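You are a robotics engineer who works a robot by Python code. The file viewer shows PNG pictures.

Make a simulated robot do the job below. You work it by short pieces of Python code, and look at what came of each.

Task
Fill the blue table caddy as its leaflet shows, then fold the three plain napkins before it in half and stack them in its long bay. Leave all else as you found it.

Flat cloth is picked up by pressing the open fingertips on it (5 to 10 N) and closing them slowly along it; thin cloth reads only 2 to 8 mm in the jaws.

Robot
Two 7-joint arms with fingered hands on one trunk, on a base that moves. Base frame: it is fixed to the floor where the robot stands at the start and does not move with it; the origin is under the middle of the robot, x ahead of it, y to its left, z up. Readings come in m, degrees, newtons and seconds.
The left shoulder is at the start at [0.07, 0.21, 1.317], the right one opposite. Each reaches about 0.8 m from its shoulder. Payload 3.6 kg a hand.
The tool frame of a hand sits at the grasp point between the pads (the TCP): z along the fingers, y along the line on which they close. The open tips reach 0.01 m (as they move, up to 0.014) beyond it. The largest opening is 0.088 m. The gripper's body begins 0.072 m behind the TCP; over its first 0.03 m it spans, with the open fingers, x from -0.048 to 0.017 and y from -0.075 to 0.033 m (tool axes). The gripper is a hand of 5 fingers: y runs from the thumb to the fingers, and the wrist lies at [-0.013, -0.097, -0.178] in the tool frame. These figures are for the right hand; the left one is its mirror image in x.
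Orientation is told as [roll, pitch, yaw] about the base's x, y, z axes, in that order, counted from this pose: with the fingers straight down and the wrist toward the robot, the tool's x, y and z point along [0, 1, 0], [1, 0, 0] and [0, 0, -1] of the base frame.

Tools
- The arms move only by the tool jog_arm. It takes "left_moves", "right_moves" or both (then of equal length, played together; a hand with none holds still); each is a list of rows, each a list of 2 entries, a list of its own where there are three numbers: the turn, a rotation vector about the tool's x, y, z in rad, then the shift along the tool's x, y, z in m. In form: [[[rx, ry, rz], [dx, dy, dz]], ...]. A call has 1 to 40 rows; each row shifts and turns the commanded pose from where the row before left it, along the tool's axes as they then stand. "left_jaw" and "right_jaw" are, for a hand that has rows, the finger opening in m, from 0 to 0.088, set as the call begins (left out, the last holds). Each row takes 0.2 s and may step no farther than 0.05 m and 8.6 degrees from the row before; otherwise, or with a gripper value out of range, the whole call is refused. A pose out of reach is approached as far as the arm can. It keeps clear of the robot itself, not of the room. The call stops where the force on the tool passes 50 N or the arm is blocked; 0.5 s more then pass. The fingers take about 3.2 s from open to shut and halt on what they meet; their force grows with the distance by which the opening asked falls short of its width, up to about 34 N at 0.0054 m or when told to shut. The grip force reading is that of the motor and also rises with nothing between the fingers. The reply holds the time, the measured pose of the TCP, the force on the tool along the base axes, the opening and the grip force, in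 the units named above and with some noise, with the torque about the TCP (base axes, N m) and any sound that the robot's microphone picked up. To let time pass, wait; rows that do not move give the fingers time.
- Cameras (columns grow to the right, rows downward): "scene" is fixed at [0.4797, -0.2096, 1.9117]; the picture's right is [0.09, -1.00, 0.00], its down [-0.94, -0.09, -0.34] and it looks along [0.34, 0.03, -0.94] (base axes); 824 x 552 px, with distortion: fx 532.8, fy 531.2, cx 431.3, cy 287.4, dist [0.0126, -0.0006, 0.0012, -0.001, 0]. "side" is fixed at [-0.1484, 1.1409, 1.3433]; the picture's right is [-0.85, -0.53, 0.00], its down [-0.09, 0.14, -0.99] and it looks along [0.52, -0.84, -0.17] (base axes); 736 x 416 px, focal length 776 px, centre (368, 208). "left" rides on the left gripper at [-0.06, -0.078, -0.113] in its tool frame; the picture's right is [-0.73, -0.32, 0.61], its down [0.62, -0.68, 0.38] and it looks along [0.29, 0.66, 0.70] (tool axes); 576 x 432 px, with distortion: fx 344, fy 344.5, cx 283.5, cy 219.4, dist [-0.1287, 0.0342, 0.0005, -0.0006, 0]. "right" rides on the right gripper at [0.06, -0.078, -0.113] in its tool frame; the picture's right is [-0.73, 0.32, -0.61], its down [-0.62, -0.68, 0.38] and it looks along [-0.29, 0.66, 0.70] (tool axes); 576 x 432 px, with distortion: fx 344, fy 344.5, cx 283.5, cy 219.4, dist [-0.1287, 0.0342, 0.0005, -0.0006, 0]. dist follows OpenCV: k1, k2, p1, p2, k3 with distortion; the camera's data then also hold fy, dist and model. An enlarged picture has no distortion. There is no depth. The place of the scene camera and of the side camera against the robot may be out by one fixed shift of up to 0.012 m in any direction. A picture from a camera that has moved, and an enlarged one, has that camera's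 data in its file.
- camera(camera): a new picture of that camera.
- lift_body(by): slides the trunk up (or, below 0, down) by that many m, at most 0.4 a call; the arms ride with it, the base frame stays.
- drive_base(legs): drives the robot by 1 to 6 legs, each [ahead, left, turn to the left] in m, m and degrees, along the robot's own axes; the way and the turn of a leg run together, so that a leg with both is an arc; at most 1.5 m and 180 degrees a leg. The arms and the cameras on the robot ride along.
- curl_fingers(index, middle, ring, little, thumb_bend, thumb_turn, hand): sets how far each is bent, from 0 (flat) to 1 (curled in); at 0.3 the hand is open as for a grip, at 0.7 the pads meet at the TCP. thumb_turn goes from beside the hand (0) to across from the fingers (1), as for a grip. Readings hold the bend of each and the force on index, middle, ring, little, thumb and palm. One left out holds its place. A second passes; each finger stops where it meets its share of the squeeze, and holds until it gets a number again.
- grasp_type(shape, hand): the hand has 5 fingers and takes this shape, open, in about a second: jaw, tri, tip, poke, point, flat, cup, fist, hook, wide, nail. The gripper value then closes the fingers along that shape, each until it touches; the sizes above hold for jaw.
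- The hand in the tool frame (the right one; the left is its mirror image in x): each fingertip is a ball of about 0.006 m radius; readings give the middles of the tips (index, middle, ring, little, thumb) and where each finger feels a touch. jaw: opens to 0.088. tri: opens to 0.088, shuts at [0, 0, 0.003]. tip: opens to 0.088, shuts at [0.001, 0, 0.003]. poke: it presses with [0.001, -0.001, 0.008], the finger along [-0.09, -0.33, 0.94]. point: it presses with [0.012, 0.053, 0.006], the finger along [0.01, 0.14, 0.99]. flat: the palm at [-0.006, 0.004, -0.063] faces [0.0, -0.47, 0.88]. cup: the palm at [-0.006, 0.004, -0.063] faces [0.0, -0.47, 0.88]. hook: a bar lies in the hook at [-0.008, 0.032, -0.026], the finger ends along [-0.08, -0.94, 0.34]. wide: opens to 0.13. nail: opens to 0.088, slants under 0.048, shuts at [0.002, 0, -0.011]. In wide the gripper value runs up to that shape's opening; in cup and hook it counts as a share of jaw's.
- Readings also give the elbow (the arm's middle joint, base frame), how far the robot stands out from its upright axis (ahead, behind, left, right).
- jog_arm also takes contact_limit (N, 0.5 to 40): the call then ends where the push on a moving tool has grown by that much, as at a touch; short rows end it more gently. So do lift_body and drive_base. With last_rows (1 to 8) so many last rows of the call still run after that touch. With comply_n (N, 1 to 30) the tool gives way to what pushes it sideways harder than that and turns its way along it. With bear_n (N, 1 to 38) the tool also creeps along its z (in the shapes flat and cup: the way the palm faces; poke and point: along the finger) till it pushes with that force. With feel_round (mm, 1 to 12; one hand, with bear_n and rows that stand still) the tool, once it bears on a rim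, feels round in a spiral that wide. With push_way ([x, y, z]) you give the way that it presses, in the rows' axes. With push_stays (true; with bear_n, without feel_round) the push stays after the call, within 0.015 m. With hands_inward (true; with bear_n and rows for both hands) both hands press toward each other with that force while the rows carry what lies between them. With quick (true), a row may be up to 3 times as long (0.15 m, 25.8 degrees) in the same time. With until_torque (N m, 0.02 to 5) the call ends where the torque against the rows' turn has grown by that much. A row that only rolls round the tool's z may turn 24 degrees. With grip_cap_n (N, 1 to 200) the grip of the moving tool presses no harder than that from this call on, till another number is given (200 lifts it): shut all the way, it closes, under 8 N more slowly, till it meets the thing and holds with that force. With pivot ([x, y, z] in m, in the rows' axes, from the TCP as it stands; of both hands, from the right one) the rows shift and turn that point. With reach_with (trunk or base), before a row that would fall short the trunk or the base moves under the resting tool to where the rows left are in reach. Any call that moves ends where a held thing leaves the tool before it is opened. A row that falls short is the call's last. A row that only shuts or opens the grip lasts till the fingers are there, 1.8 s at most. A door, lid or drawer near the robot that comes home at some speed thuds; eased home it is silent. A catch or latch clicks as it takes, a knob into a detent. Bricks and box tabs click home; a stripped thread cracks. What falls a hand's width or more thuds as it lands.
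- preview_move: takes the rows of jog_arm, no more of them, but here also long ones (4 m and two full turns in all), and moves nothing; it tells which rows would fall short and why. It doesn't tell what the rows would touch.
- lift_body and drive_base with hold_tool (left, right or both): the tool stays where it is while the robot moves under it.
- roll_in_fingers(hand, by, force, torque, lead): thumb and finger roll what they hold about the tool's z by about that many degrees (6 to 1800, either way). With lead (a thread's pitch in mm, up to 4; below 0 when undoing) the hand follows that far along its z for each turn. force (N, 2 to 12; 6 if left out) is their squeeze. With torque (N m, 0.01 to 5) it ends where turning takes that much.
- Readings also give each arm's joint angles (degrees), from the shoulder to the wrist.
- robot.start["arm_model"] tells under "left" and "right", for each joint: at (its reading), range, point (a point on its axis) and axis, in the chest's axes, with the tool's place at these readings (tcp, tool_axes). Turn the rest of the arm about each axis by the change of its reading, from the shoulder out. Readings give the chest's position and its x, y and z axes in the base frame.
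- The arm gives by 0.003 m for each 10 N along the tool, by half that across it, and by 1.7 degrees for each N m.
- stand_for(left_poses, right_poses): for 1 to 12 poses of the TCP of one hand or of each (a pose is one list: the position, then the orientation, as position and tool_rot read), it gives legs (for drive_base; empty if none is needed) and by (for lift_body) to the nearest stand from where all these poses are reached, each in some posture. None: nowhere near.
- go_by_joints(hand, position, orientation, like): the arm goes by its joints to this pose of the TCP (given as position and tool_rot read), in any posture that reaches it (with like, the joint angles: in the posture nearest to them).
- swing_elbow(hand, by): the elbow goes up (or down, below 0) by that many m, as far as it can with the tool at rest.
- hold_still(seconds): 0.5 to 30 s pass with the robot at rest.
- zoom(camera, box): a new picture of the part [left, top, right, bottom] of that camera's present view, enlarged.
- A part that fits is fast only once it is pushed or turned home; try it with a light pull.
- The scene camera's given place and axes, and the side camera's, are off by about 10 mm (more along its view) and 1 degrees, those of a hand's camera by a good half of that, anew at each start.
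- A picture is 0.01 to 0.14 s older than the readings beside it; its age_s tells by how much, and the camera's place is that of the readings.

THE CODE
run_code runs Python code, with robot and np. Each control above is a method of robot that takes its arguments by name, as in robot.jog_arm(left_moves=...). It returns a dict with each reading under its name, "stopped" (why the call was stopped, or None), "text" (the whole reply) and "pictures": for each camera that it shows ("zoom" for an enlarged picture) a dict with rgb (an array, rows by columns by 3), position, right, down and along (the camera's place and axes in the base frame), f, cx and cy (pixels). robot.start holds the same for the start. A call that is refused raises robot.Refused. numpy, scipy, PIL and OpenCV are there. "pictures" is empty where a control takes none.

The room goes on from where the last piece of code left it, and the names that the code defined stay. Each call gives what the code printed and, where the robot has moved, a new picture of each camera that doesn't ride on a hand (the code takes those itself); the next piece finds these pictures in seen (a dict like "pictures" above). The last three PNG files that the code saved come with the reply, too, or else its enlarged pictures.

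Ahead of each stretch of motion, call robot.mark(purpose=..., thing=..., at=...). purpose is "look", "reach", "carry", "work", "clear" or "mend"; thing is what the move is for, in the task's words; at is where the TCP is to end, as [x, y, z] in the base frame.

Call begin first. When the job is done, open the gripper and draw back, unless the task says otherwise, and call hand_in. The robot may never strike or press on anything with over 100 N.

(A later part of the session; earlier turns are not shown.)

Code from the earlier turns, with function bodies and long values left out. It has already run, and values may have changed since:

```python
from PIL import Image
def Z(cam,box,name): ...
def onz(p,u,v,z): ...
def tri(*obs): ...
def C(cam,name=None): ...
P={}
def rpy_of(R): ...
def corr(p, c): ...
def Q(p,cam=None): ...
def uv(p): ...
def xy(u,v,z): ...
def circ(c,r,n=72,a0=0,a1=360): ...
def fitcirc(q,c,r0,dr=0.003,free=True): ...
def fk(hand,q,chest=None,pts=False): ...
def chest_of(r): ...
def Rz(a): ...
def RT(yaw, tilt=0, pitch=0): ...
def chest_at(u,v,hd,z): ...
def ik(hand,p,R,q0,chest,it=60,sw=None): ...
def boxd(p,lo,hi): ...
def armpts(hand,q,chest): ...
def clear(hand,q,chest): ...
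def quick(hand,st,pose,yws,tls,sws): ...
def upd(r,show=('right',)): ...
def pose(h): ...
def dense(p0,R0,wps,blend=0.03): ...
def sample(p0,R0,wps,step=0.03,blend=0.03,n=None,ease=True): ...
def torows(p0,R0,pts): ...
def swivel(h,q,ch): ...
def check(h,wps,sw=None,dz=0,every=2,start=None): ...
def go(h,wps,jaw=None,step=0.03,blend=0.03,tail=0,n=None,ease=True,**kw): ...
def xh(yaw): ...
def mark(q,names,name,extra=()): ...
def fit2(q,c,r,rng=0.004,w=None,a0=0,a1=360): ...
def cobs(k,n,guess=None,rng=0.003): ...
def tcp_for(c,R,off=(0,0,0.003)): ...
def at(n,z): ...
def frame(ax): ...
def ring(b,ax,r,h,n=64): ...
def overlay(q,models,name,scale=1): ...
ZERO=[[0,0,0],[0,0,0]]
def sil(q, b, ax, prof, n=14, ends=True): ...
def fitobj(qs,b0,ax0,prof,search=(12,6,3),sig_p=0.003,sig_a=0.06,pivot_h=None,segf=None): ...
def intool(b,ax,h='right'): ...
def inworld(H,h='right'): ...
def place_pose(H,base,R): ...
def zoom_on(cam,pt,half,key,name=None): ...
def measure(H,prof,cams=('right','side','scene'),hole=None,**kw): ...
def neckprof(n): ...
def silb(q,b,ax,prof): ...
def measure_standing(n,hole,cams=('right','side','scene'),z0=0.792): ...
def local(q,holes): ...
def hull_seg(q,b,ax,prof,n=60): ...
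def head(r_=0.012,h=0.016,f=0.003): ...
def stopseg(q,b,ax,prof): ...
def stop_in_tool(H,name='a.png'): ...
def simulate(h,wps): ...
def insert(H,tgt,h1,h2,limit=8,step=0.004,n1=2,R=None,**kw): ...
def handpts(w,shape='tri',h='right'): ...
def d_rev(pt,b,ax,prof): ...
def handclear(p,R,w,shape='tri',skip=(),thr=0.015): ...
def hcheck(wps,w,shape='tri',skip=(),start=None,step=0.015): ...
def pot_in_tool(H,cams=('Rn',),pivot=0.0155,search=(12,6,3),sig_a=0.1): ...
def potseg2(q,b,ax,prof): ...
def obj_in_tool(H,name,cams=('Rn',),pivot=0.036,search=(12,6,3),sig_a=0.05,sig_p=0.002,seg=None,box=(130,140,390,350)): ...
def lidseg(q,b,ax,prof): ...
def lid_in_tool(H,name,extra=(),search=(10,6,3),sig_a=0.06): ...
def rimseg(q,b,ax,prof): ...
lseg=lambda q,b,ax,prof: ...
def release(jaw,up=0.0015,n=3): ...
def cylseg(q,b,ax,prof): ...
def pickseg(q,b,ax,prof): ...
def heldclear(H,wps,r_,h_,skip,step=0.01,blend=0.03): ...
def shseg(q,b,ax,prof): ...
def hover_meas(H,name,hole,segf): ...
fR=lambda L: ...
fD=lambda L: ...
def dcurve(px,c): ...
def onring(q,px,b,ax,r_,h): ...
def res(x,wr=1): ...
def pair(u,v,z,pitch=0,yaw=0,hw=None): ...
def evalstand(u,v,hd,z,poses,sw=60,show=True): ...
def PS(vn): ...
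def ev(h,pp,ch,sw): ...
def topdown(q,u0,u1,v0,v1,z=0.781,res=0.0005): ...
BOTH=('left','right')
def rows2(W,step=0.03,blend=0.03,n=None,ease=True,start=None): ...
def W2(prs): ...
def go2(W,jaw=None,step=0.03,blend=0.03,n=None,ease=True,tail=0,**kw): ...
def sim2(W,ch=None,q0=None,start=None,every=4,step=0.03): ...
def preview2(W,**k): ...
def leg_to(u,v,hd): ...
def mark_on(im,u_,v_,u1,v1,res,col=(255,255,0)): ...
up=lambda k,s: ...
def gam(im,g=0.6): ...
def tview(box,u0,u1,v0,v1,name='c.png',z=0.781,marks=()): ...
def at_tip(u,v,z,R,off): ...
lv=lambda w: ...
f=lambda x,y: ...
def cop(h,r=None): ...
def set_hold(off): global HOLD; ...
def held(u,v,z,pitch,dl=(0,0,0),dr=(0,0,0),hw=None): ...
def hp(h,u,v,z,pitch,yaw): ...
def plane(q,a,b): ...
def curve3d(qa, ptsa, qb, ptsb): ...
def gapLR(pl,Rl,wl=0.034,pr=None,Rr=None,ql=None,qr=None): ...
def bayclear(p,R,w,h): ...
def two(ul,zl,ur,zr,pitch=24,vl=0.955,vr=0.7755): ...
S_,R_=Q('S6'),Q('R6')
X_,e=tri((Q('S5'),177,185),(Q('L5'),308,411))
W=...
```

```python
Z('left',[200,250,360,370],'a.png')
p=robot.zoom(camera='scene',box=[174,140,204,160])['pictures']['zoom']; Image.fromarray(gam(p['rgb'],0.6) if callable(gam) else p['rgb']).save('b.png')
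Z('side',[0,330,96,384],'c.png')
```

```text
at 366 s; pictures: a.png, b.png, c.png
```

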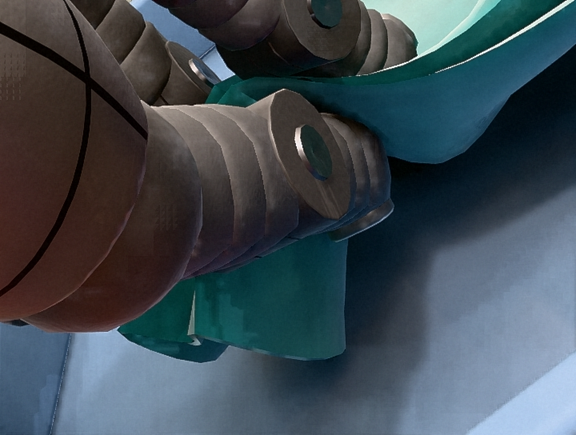

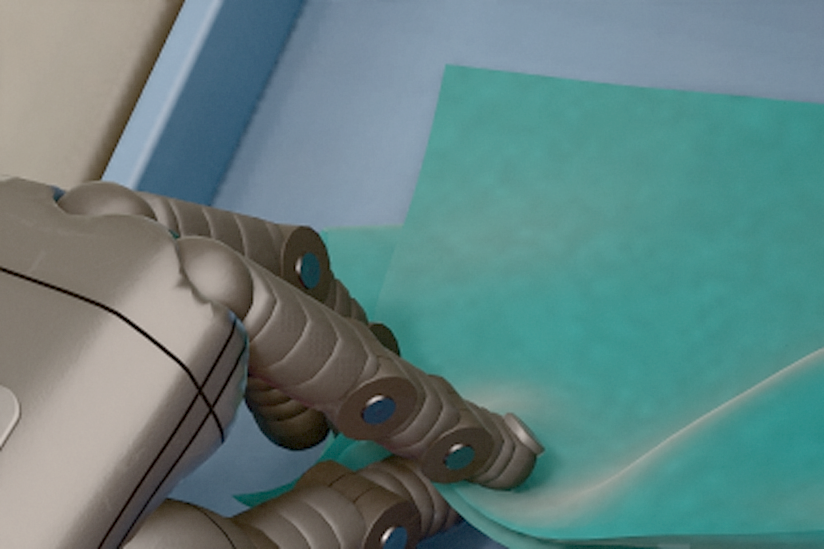

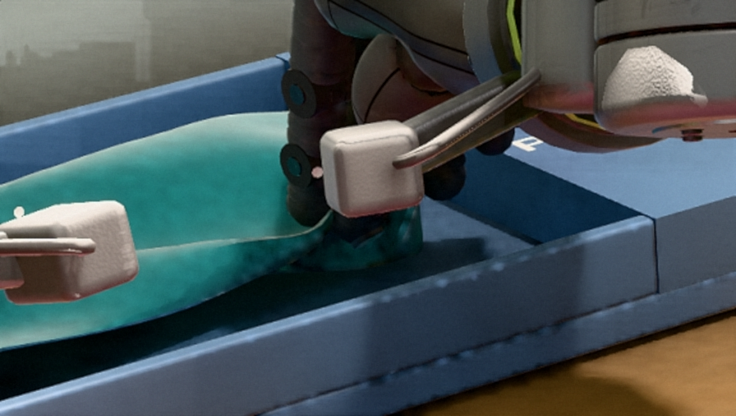

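```python
kw=dict(vl=0.954,vr=0.776)
W=W2([two(0.436,0.862,0.438,0.862,30,**kw),two(0.470,0.897,0.472,0.897,26,**kw),two(0.500,0.902,0.502,0.902,24,**kw),two(0.508,0.889,0.510,0.889,24,**kw)])
robot.mark(purpose='mend',thing='teal napkin',at=xy(0.409,0.776,0.815).tolist())
r=go2(W,step=0.014,blend=0.02)
P['R5']=C('right','a.png'); P['S5']=Z('scene',[150,90,320,204],'b.png'); P['L5']=C('left','c.png')
```

```text
left uvz [0.5085 0.9543 0.8894] rot [-3.5, -23.1, -15.1] F [-0.1, -2.5, -0.8] w 0.0 g 15.3 q [65.5, 12.1, -93.3, 41.9, 11.6, -21.6, 82.0] elbow [0.114 1.121 1.136]
right uvz [0.5101 0.7759 0.8892] rot [-0.1, -24.5, -9.8] F [0.5, 3.9, -0.1] w 0.0 g 15.0 q [48.2, 0.3, -35.8, 39.4, -17.2, -29.9, 50.6] elbow [0.073 0.681 1.078]
["left joints allow a turn about the tool's z of: [30.0, -40.0]", "right joints allow a turn about the tool's z of: [30.0, -20.0]"]
   left err mm [0.5 0.3 0.4] deg 0.3 sw 89
   right err mm [ 0.1 -0.1  0.2] deg 0.5 sw 29
   chest [-0.2336  0.8812  1.2644]
at 369 s; pictures: scene, side, a.png, b.png, c.png
```

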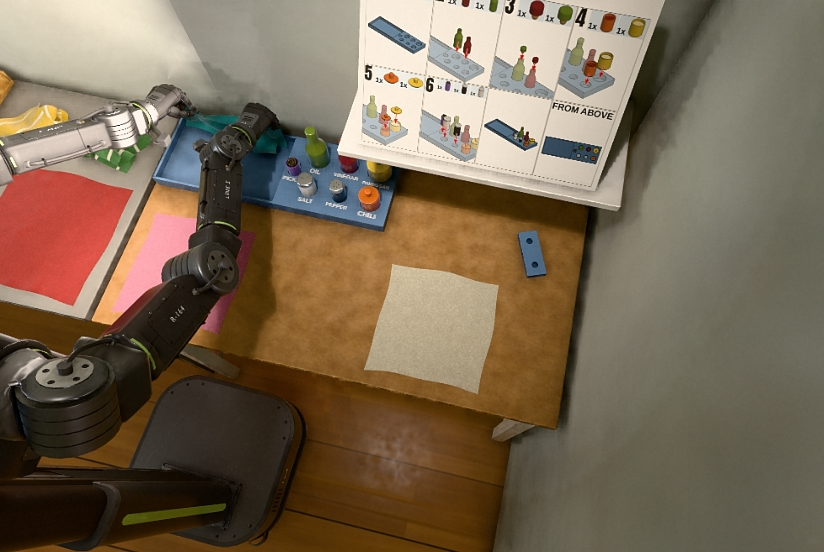

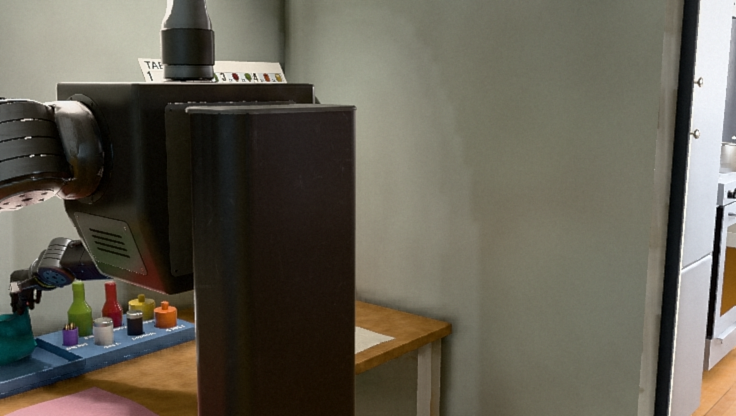

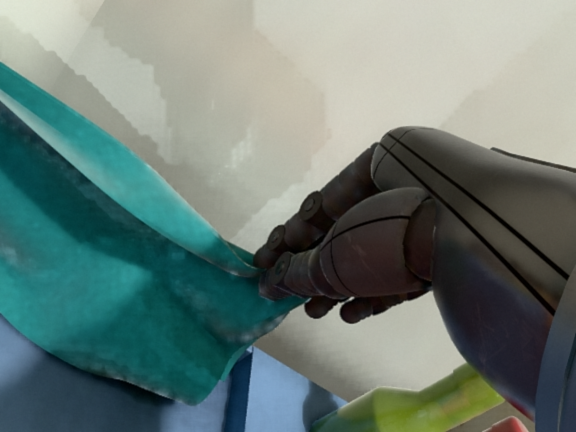

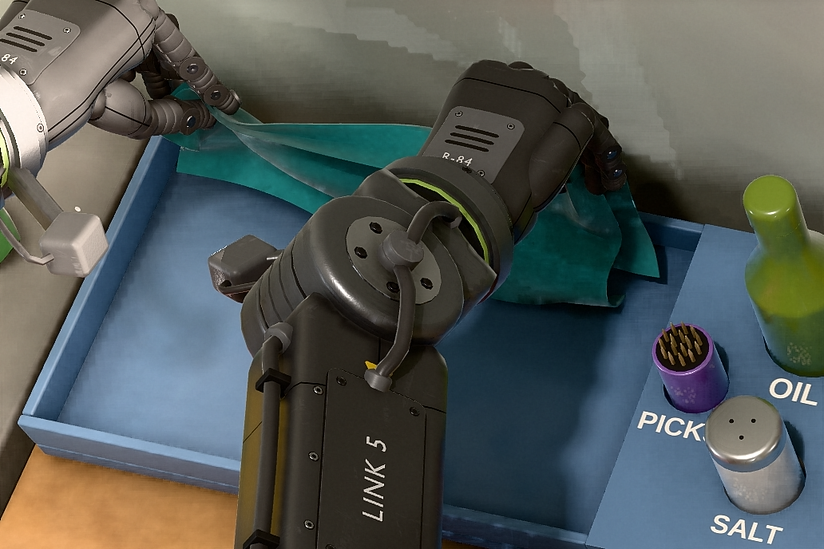

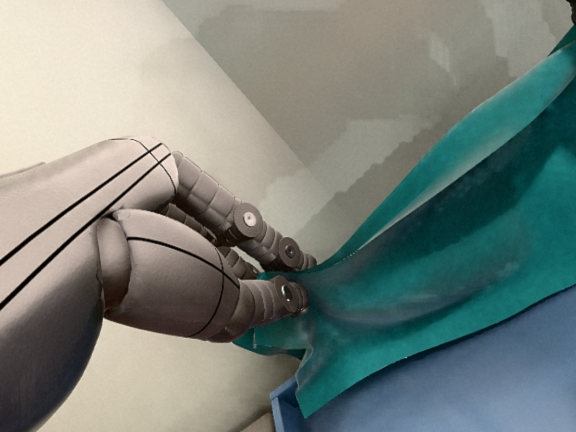

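```python
P['S6']=Z('scene',[250,125,304,161],'a.png')
X_,e=tri((Q('S5'),177,171),(Q('L5'),305,419)); print('near L',uv(X_),e)
W=W2([two(0.503,0.877,0.506,0.876,25,**kw),two(0.482,0.873,0.485,0.873,26,**kw),two(0.458,0.867,0.460,0.869,28,**kw)])
r=go2(W,step=0.008,blend=0.01)
P['S5']=Z('scene',[150,100,320,214],'b.png'); P['L5']=C('left','c.png')
```

```text
near L [0.5207 1.0105 0.8031] [0.00048290028252765457, 0.0004829002825271467]
left uvz [0.4576 0.9539 0.8672] rot [-3.3, -26.7, -15.3] F [0.4, -2.6, -0.6] w 0.0 g 14.9 q [56.0, 20.8, -84.8, 61.1, -9.6, -31.6, 91.6] elbow [0.085 1.167 1.1  ]
right uvz [0.4598 0.7758 0.8698] rot [-0.2, -27.6, -9.7] F [1.0, 3.5, 0.1] w 0.0 g 15.4 q [35.4, 6.2, -37.2, 59.7, -24.0, -35.4, 56.2] elbow [0.024 0.65  1.027]
["left joints allow a turn about the tool's z of: [70.0, -80.0]", "right joints allow a turn about the tool's z of: [60.0, -40.0]"]
   left err mm [-0.4 -0.1  0.2] deg 0.3 sw 80
   right err mm [-0.2 -0.2  0.8] deg 0.4 sw 29
   chest [-0.2343  0.8812  1.2639]
at 371 s; pictures: scene, side, a.png, b.png, c.png
```

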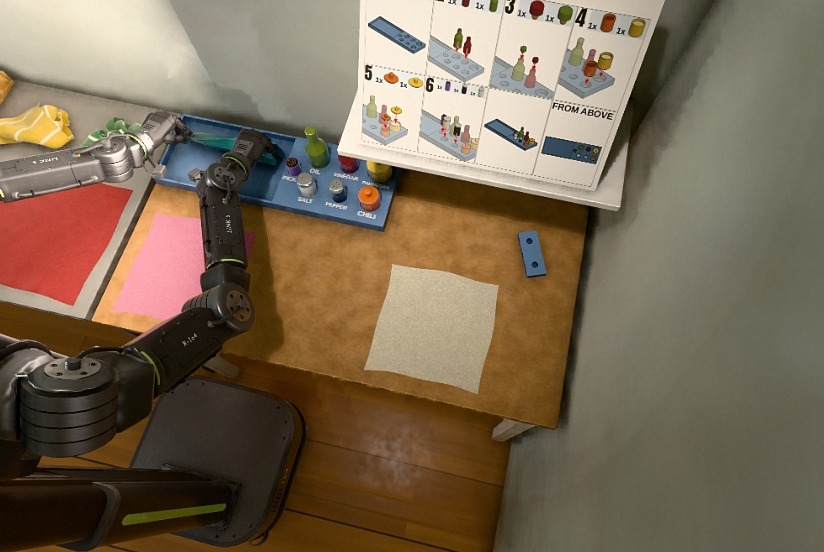

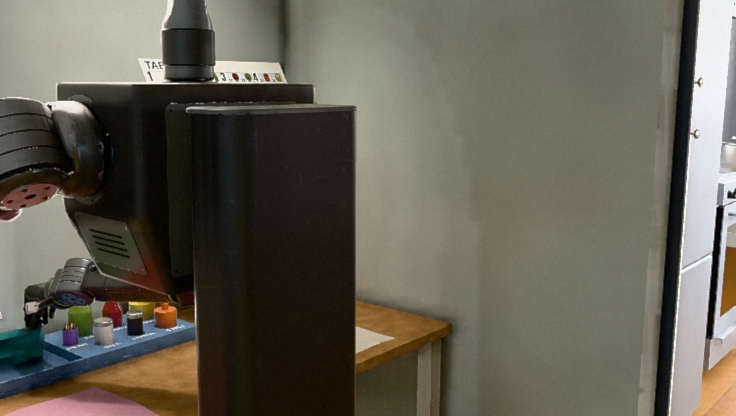

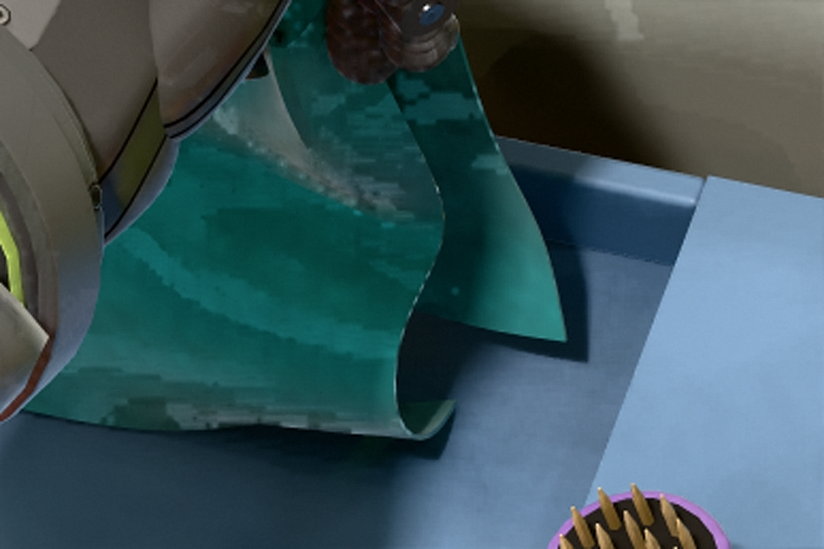

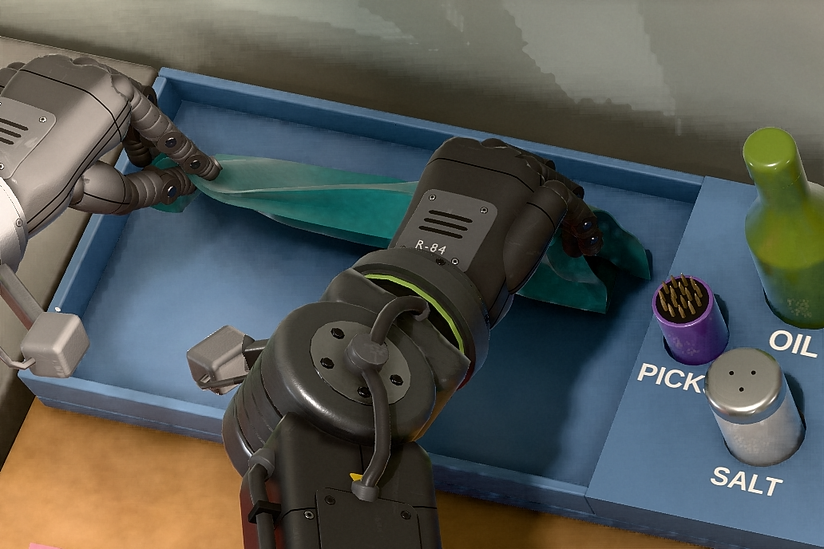

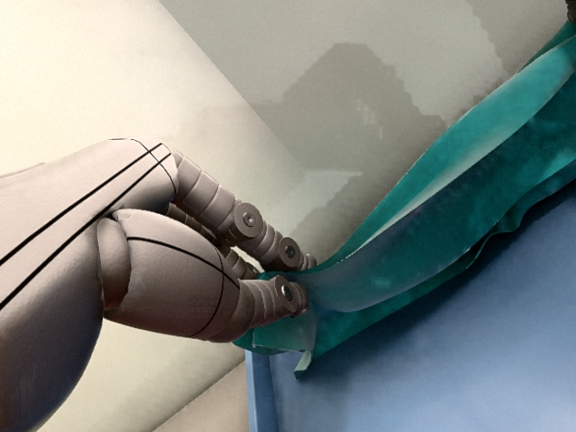

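```python
P['S6']=Z('scene',[250,135,304,171],'a.png'); P['L6']=Z('left',[230,290,390,410],'b.png'); P['R6']=C('right','c.png')
```

```text
at 371 s; pictures: a.png, b.png, c.png
```

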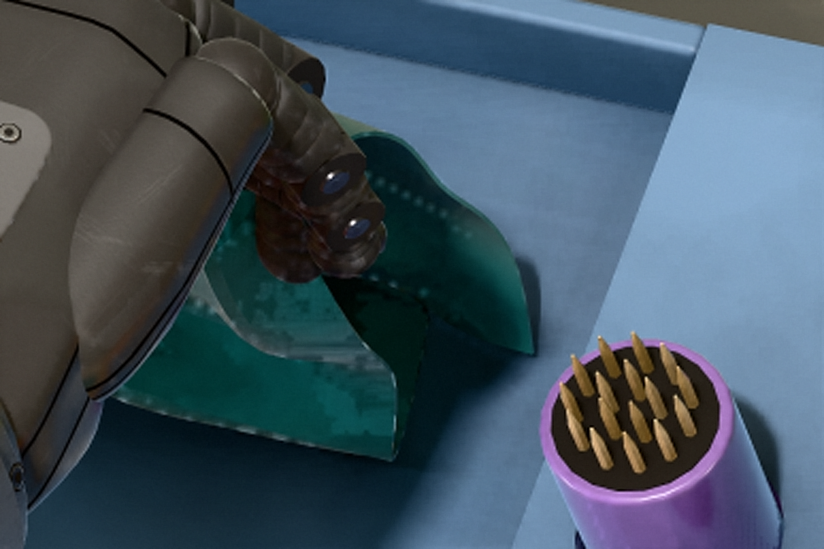

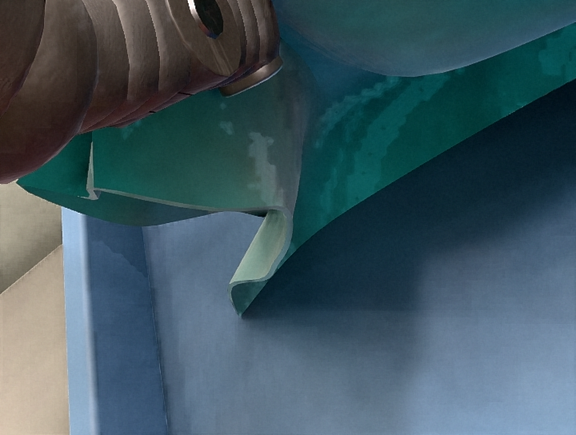

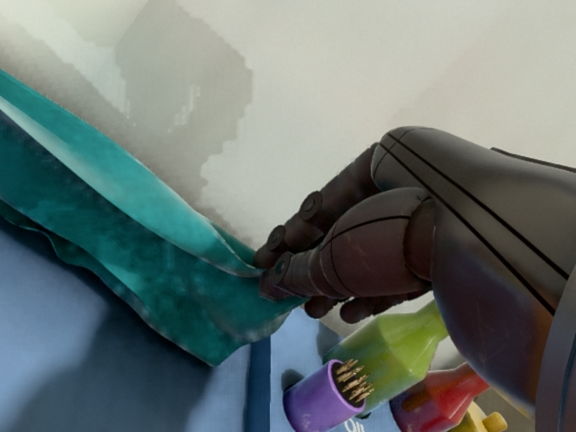

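```python
print('lowL',uv(onz(Q('L6'),240,317,0.793)),'upR',uv(onz(Q('S6'),535,353,0.793)),'lowR',uv(onz(Q('S6'),427,302,0.793)))
W=W2([two(0.440,0.860,0.440,0.862,33,**kw),two(0.424,0.849,0.424,0.850,38,**kw)])
sim2(W,step=0.008,every=5)
r=go2(W,step=0.009,blend=0.01)
P['S5']=Z('scene',[150,100,320,214],'a.png'); P['S6']=Z('scene',[250,135,304,171],'b.png'); P['L6']=Z('left',[200,250,400,400],'c.png')
```

```text
lowL [0.4931 1.0025 0.793 ] upR [0.4915 0.7452 0.793 ] lowR [0.4967 0.7653 0.793 ]
 0 | l [0.46, 0.95, 0.87] e0.000 [55, 20, -84, 61, -11, -31, 92] sw79 wall0.16 sh0.41 | r [0.46, 0.78, 0.87] e0.000 [35, 6, -37, 59, -25, -35, 57] sw29 wall0.17 sh0.23 gap0.029
 5 | l [0.43, 0.95, 0.85] e0.000 [46, 22, -79, 66, -35, -35, 106] sw72 wall0.20 sh0.43 | r [0.43, 0.78, 0.85] e0.000 [26, 6, -33, 65, -48, -29, 72] sw23 wall0.20 sh0.27 gap0.029
 7 | l [0.42, 0.95, 0.85] e0.000 [45, 22, -78, 66, -40, -36, 109] sw71 wall0.20 sh0.44 | r [0.42, 0.78, 0.85] e0.000 [24, 5, -32, 65, -54, -28, 76] sw21 wall0.21 sh0.27 gap0.029
left uvz [0.4236 0.954  0.8481] rot [-3.7, -37.4, -14.7] F [1.2, -1.9, -0.6] w 0.0 g 15.2 q [44.7, 22.7, -78.7, 66.3, -41.0, -36.4, 110.3] elbow [0.048 1.178 1.059]
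right uvz [0.424  0.7761 0.8496] rot [0.2, -38.2, -9.8] F [0.1, 4.3, 0.4] w 0.0 g 15.0 q [23.4, 5.0, -31.6, 65.1, -54.8, -27.7, 76.2] elbow [-0.028  0.655  0.992]
["left joints allow a turn about the tool's z of: [40.0, -140.0]", "right joints allow a turn about the tool's z of: [40.0, -150.0]"]
   left err mm [-0.4 -0.  -0.9] deg 0.5 sw 72
   right err mm [ 0.   0.1 -0.4] deg 0.3 sw 21
   chest [-0.2347  0.8812  1.264 ]
at 373 s; pictures: scene, side, a.png, b.png, c.png
```

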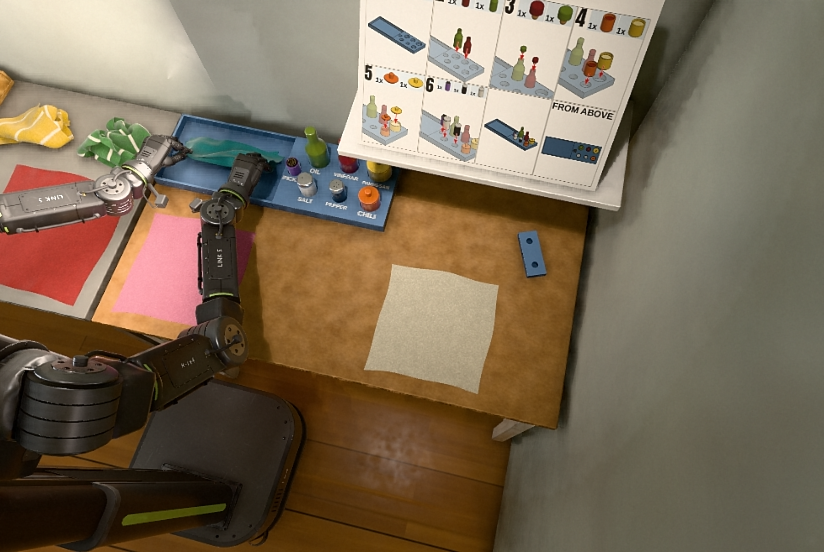

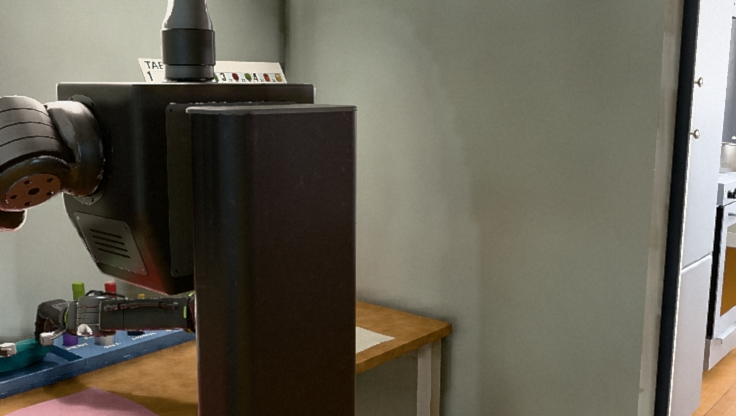

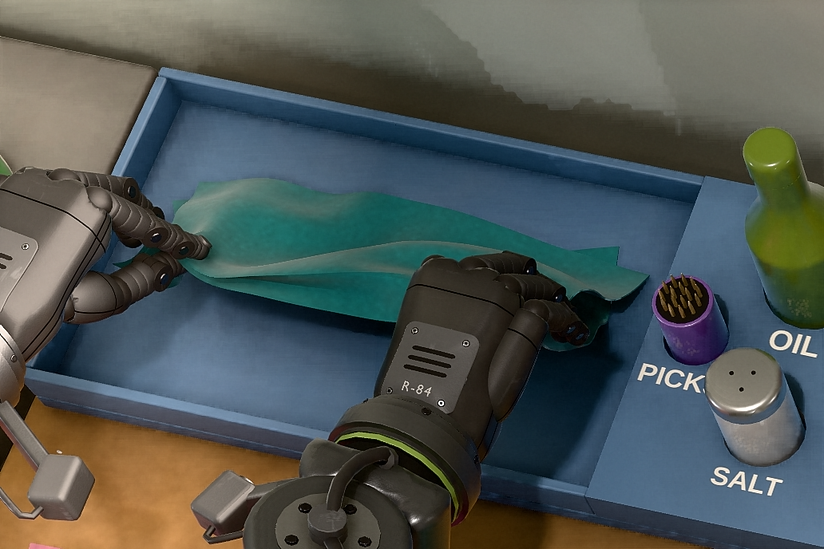

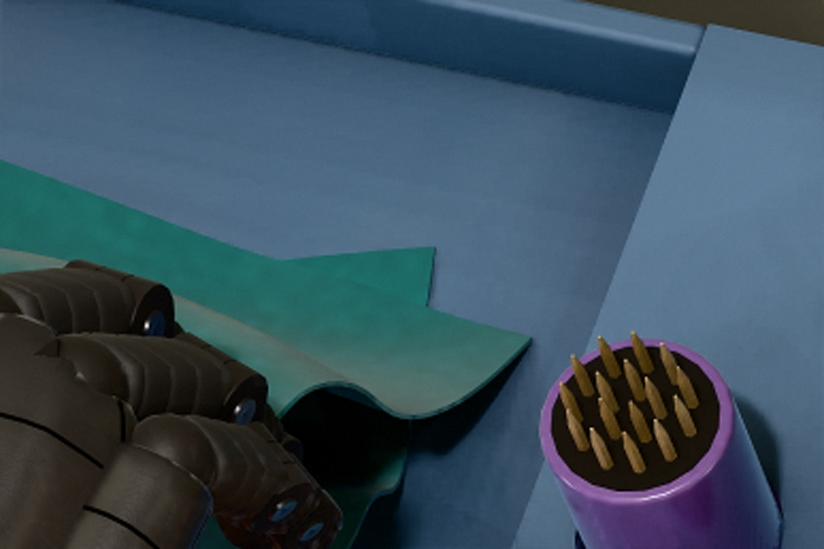

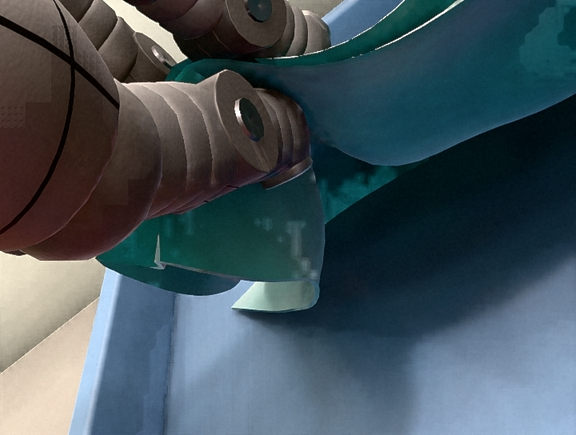

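```python
for px in [(232,308),(315,305),(255,282),(325,222)]: print(px,uv(onz(Q('L6'),*px,0.793)))
P['L7']=Z('left',[250,320,330,380],'a.png')
P['S7']=Z('scene',[165,128,219,164],'b.png')
```

```text
(232, 308) [0.4819 1.0033 0.793 ]
(315, 305) [0.4622 0.9813 0.793 ]
(255, 282) [0.4851 0.9964 0.793 ]
(325, 222) [0.4877 0.9754 0.793 ]
at 373 s; pictures: a.png, b.png
```

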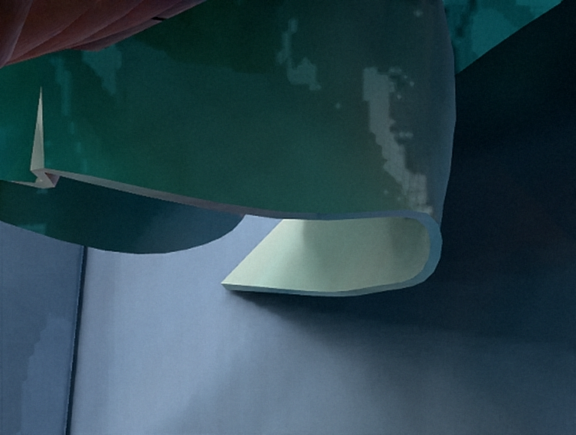

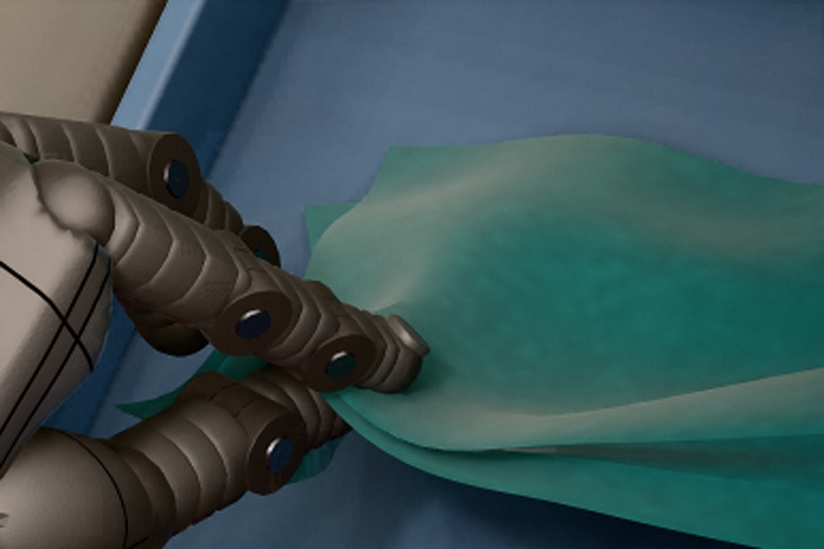

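```python
for pt in (28,32,36):
  for u_,z_ in ((0.403,0.816),(0.406,0.816),(0.403,0.819)):
    t=two(u_,z_,u_,z_,pt,**kw); print(pt,u_,z_,[bayclear(*t[h],0.024,h) for h in BOTH])
```

```text
28 0.403 0.816 [(0.008, 'thumb', 'floor'), (0.0077, 'thumb', 'floor')]
28 0.406 0.816 [(0.008, 'thumb', 'floor'), (0.0077, 'thumb', 'floor')]
28 0.403 0.819 [(0.011, 'thumb', 'floor'), (0.0103, 'thumb', 'near')]
32 0.403 0.816 [(0.0064, 'thumb', 'near'), (0.0056, 'thumb', 'near')]
32 0.406 0.816 [(0.0069, 'thumb', 'floor'), (0.0067, 'thumb', 'floor')]
32 0.403 0.819 [(0.0089, 'thumb', 'near'), (0.0081, 'thumb', 'near')]
36 0.403 0.816 [(0.0043, 'thumb', 'near'), (0.0036, 'thumb', 'near')]
36 0.406 0.816 [(0.0059, 'thumb', 'floor'), (0.0057, 'thumb', 'floor')]
36 0.403 0.819 [(0.0067, 'thumb', 'near'), (0.0059, 'thumb', 'near')]
at 373 s; pictures: none, as the robot has not moved
```

```python
W=W2([two(0.411,0.834,0.410,0.835,36,**kw),two(0.404,0.816,0.403,0.817,32,**kw)])
r=go2(W,step=0.009,blend=0.01)
tview([150,100,320,214],0.33,0.57,0.69,1.05,'a.png',z=0.793); C('left','b.png'); C('right','c.png')
```

```text
left uvz [0.4038 0.954  0.8168] rot [-3.2, -31.0, -14.7] F [0.4, -2.0, -0.5] w 0.0 g 14.9 q [44.7, 22.7, -81.8, 66.2, -32.4, -36.6, 105.7] elbow [0.047 1.178 1.058]
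right uvz [0.4028 0.7759 0.8179] rot [-0.2, -31.9, -9.5] F [0.2, 4.0, -0.1] w 0.0 g 15.2 q [22.0, 6.0, -33.3, 65.6, -45.1, -30.0, 69.1] elbow [-0.035  0.651  0.989]
["left joints allow a turn about the tool's z of: [110.0, -110.0]", "right joints allow a turn about the tool's z of: [40.0, -130.0]"]
   left err mm [-0.2  0.   0.8] deg 0.4 sw 74
   right err mm [-0.2 -0.1  0.9] deg 0.2 sw 22
   chest [-0.2348  0.8812  1.2641]
at 375 s; pictures: scene, side, a.png, b.png, c.png
```

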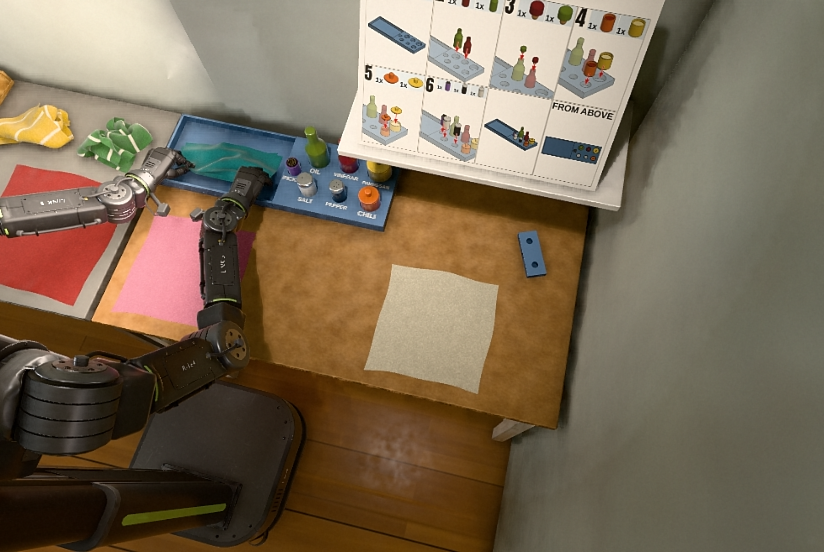

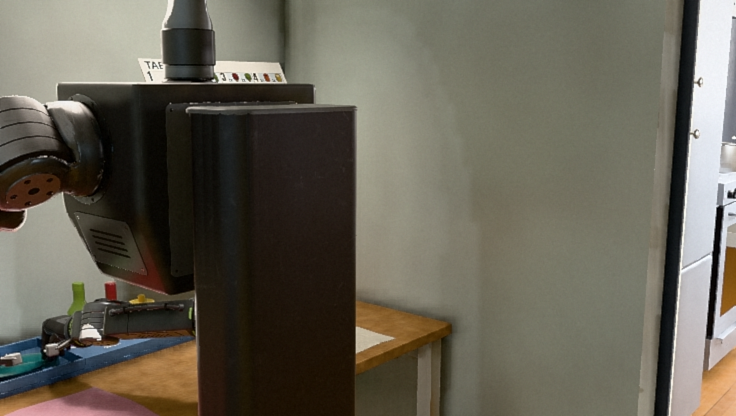

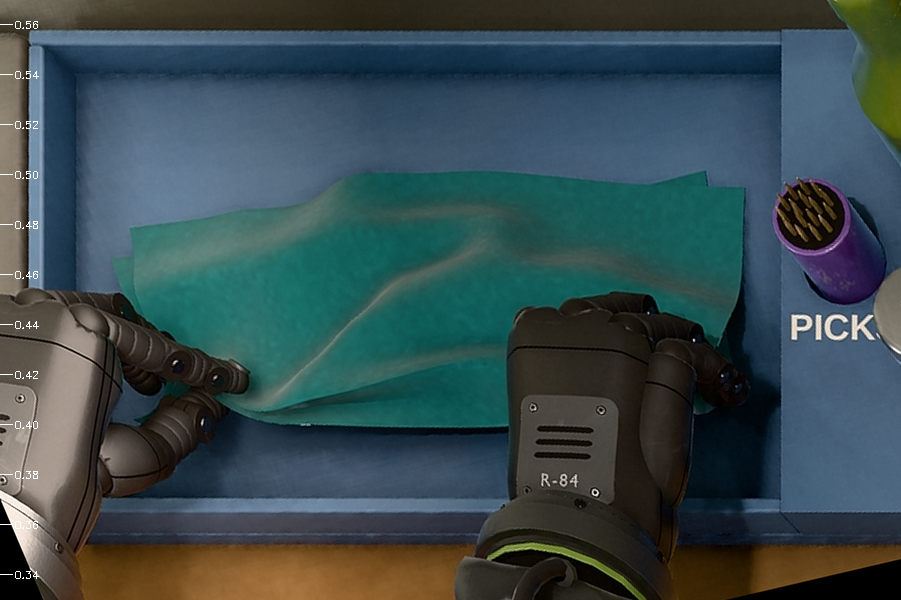

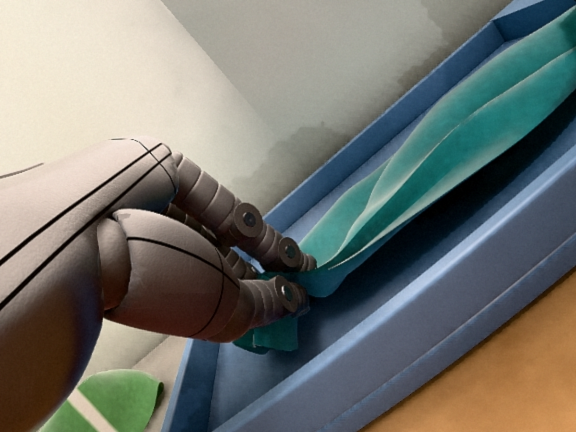

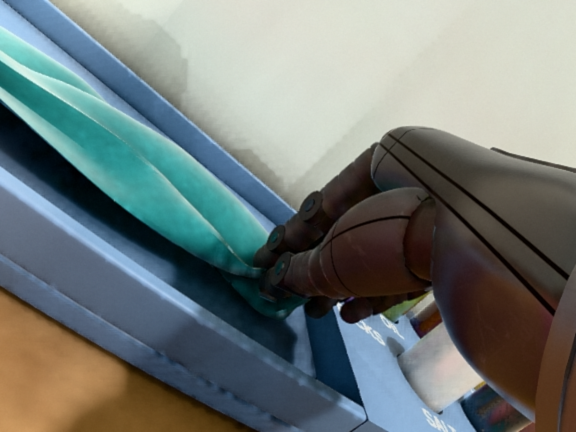

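```python
robot.mark(purpose='clear',thing='teal napkin',at=xy(0.34,0.776,0.885).tolist())
r=upd(robot.jog_arm(left_moves=[ZERO],right_moves=[ZERO],left_jaw=0.025,right_jaw=0.025),BOTH)
for h in BOTH: print(h,r[h+'_fingertips'],r[h+'_finger forces'])
tview([150,100,320,214],0.33,0.57,0.69,1.05,'a.png',z=0.793); Z('left',[170,190,410,370],'b.png'); Z('right',[170,190,410,370],'c.png')
```

```text
left uvz [0.404  0.9546 0.8169] rot [-3.2, -31.0, -14.7] F [0.3, 0.1, -0.5] w 0.0255 g 0.1 q [44.7, 22.7, -81.8, 66.2, -32.3, -36.5, 105.8] elbow [0.047 1.178 1.058]
right uvz [0.4028 0.7752 0.8177] rot [-0.3, -31.8, -9.5] F [0.3, 1.2, -0.4] w 0.026 g 0.0 q [22.0, 6.1, -33.3, 65.6, -45.0, -30.1, 69.0] elbow [-0.034  0.65   0.989]
["left joints allow a turn about the tool's z of: [110.0, -110.0]", "right joints allow a turn about the tool's z of: [40.0, -130.0]"]
left [[-0.0057, 0.0173, 0.004], [0.009, 0.0187, 0.0031], [0.0239, 0.0196, 0.0], [0.0357, 0.0204, -0.0106], [-0.0004, -0.0205, 0.0024]] [0.0, 0.0, 0.0, 0.0, 0.1, 0.0]
right [[0.0047, 0.0193, 0.0037], [-0.0087, 0.0193, 0.0033], [-0.0236, 0.0197, -0.0005], [-0.0356, 0.0208, -0.0095], [-0.0006, -0.0189, 0.0022]] [0.1, 0.0, 0.0, 0.0, 0.0, 0.0]
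at 376 s; pictures: scene, side, a.png, b.png, c.png
```

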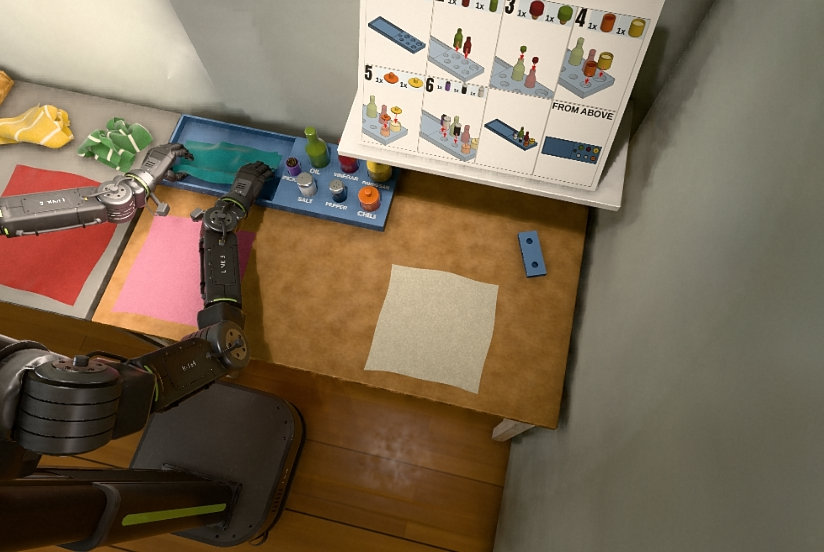

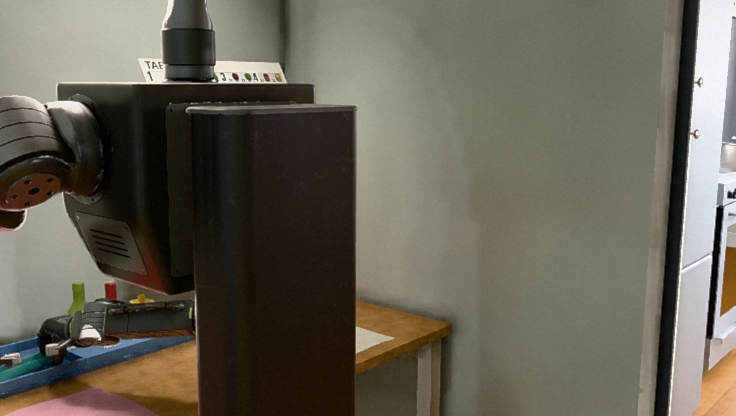

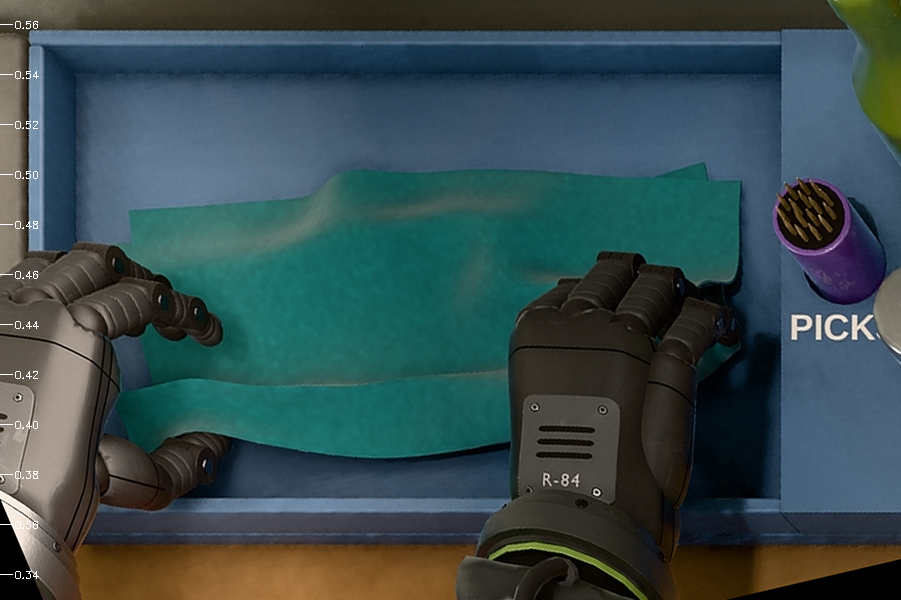

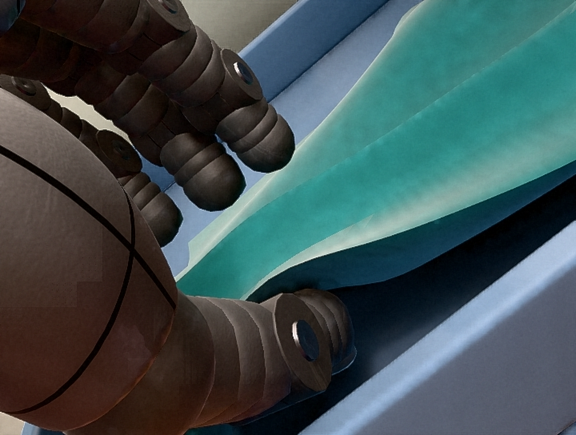

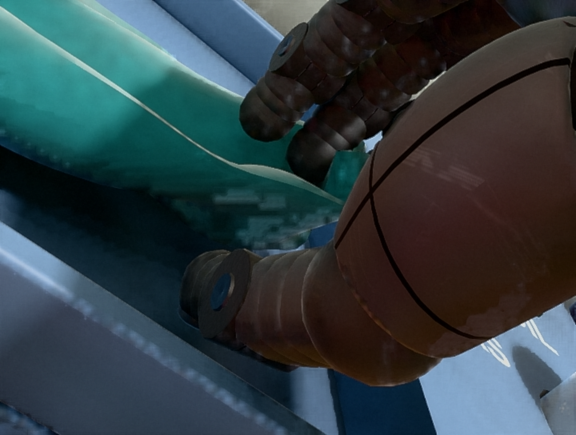

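```python
r=upd(robot.curl_fingers(ring=0.40,little=0.40,hand='right'))
print(r['right_fingertips'],r['right_bend'])
tview([150,100,320,214],0.33,0.57,0.69,1.05,'a.png',z=0.793); Z('side',[20,325,100,370],'b.png'); Z('right',[170,190,410,370],'c.png')
```

```text
right uvz [0.4028 0.7753 0.8177] rot [-0.3, -31.8, -9.5] F [0.3, 1.4, -0.2] w 0.023 g 0.2 q [22.0, 6.1, -33.3, 65.6, -45.0, -30.1, 69.0] elbow [-0.034  0.65   0.989]
[[0.0039, 0.0182, 0.0023], [-0.009, 0.0179, 0.0028], [-0.023, 0.0389, 0.0007], [-0.0338, 0.0301, -0.0103], [-0.0006, -0.0189, 0.0022]] [0.59, 0.59, 0.4, 0.5, 0.58, 1.0]
at 378 s; pictures: scene, side, a.png, b.png, c.png
```

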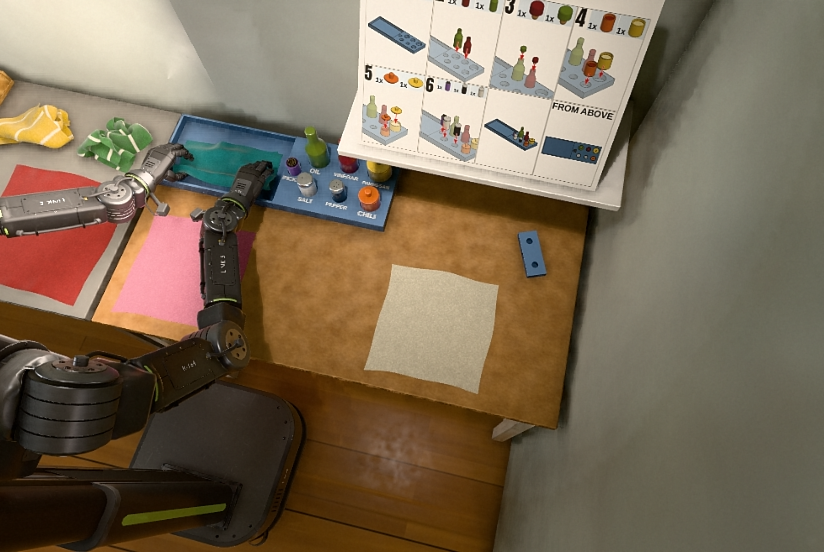

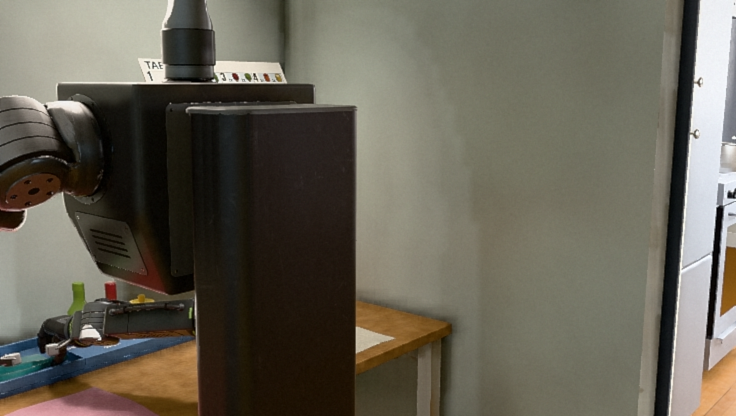

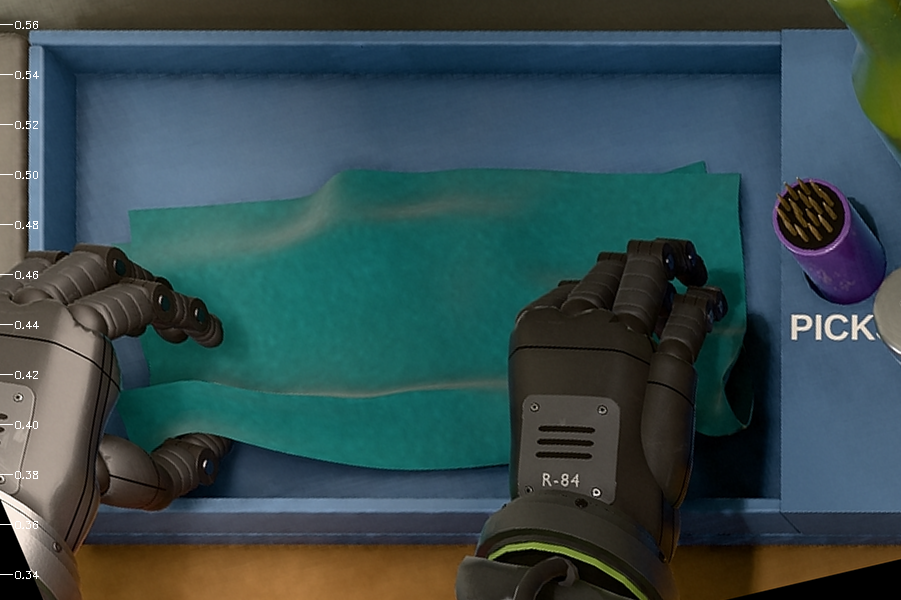

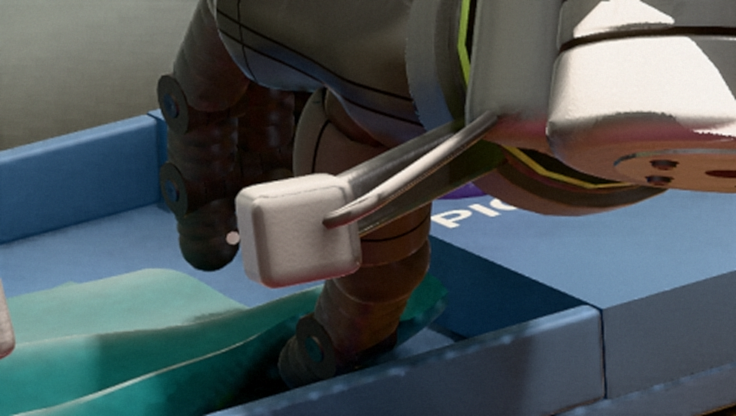

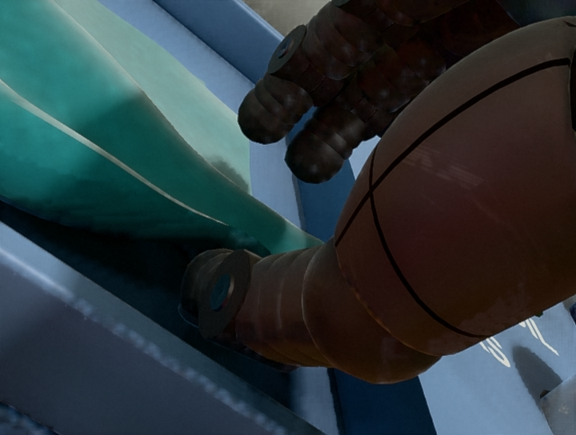

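```python
kw=dict(vl=0.9546,vr=0.7753)
W=W2([two(0.396,0.824,0.396,0.825,32,**kw),two(0.374,0.848,0.374,0.849,28,**kw)])
rows,pts=rows2(W,0.009,0.01)
print([[bayclear(p_,R_,0.025,h)[0] for p_,R_ in pts[h]] for h in BOTH])
r=go2(W,step=0.009,blend=0.01)
tview([150,100,320,214],0.33,0.57,0.69,1.05,'a.png',z=0.793); C('left','b.png'); C('right','c.png')
```

```text
[[0.0077, 0.0077, 0.0082, 0.009, 0.0132, 0.0177, 0.0197], [0.0075, 0.0078, 0.0087, 0.0097, 0.014, 0.0185, 0.0205]]
left uvz [0.3735 0.9546 0.8479] rot [-3.2, -26.5, -15.4] F [0.8, 0.0, -0.5] w 0.0253 g 0.1 q [47.3, 29.8, -83.7, 82.4, -17.5, -43.7, 94.3] elbow [0.046 1.214 1.076]
right uvz [0.3743 0.7754 0.8487] rot [-0.1, -28.3, -9.7] F [0.2, 1.4, -0.6] w 0.023 g 0.1 q [18.9, 11.1, -35.7, 81.3, -30.0, -41.3, 56.9] elbow [-0.052  0.625  0.984]
["left joints allow a turn about the tool's z of: [330.0, -80.0]", "right joints allow a turn about the tool's z of: [40.0, -340.0]"]
   left err mm [-0.5  0.  -0.1] deg 0.5 sw 76
   right err mm [ 0.3  0.1 -0.3] deg 0.3 sw 25
   chest [-0.235   0.8813  1.2641]
at 380 s; pictures: scene, side, a.png, b.png, c.png
```

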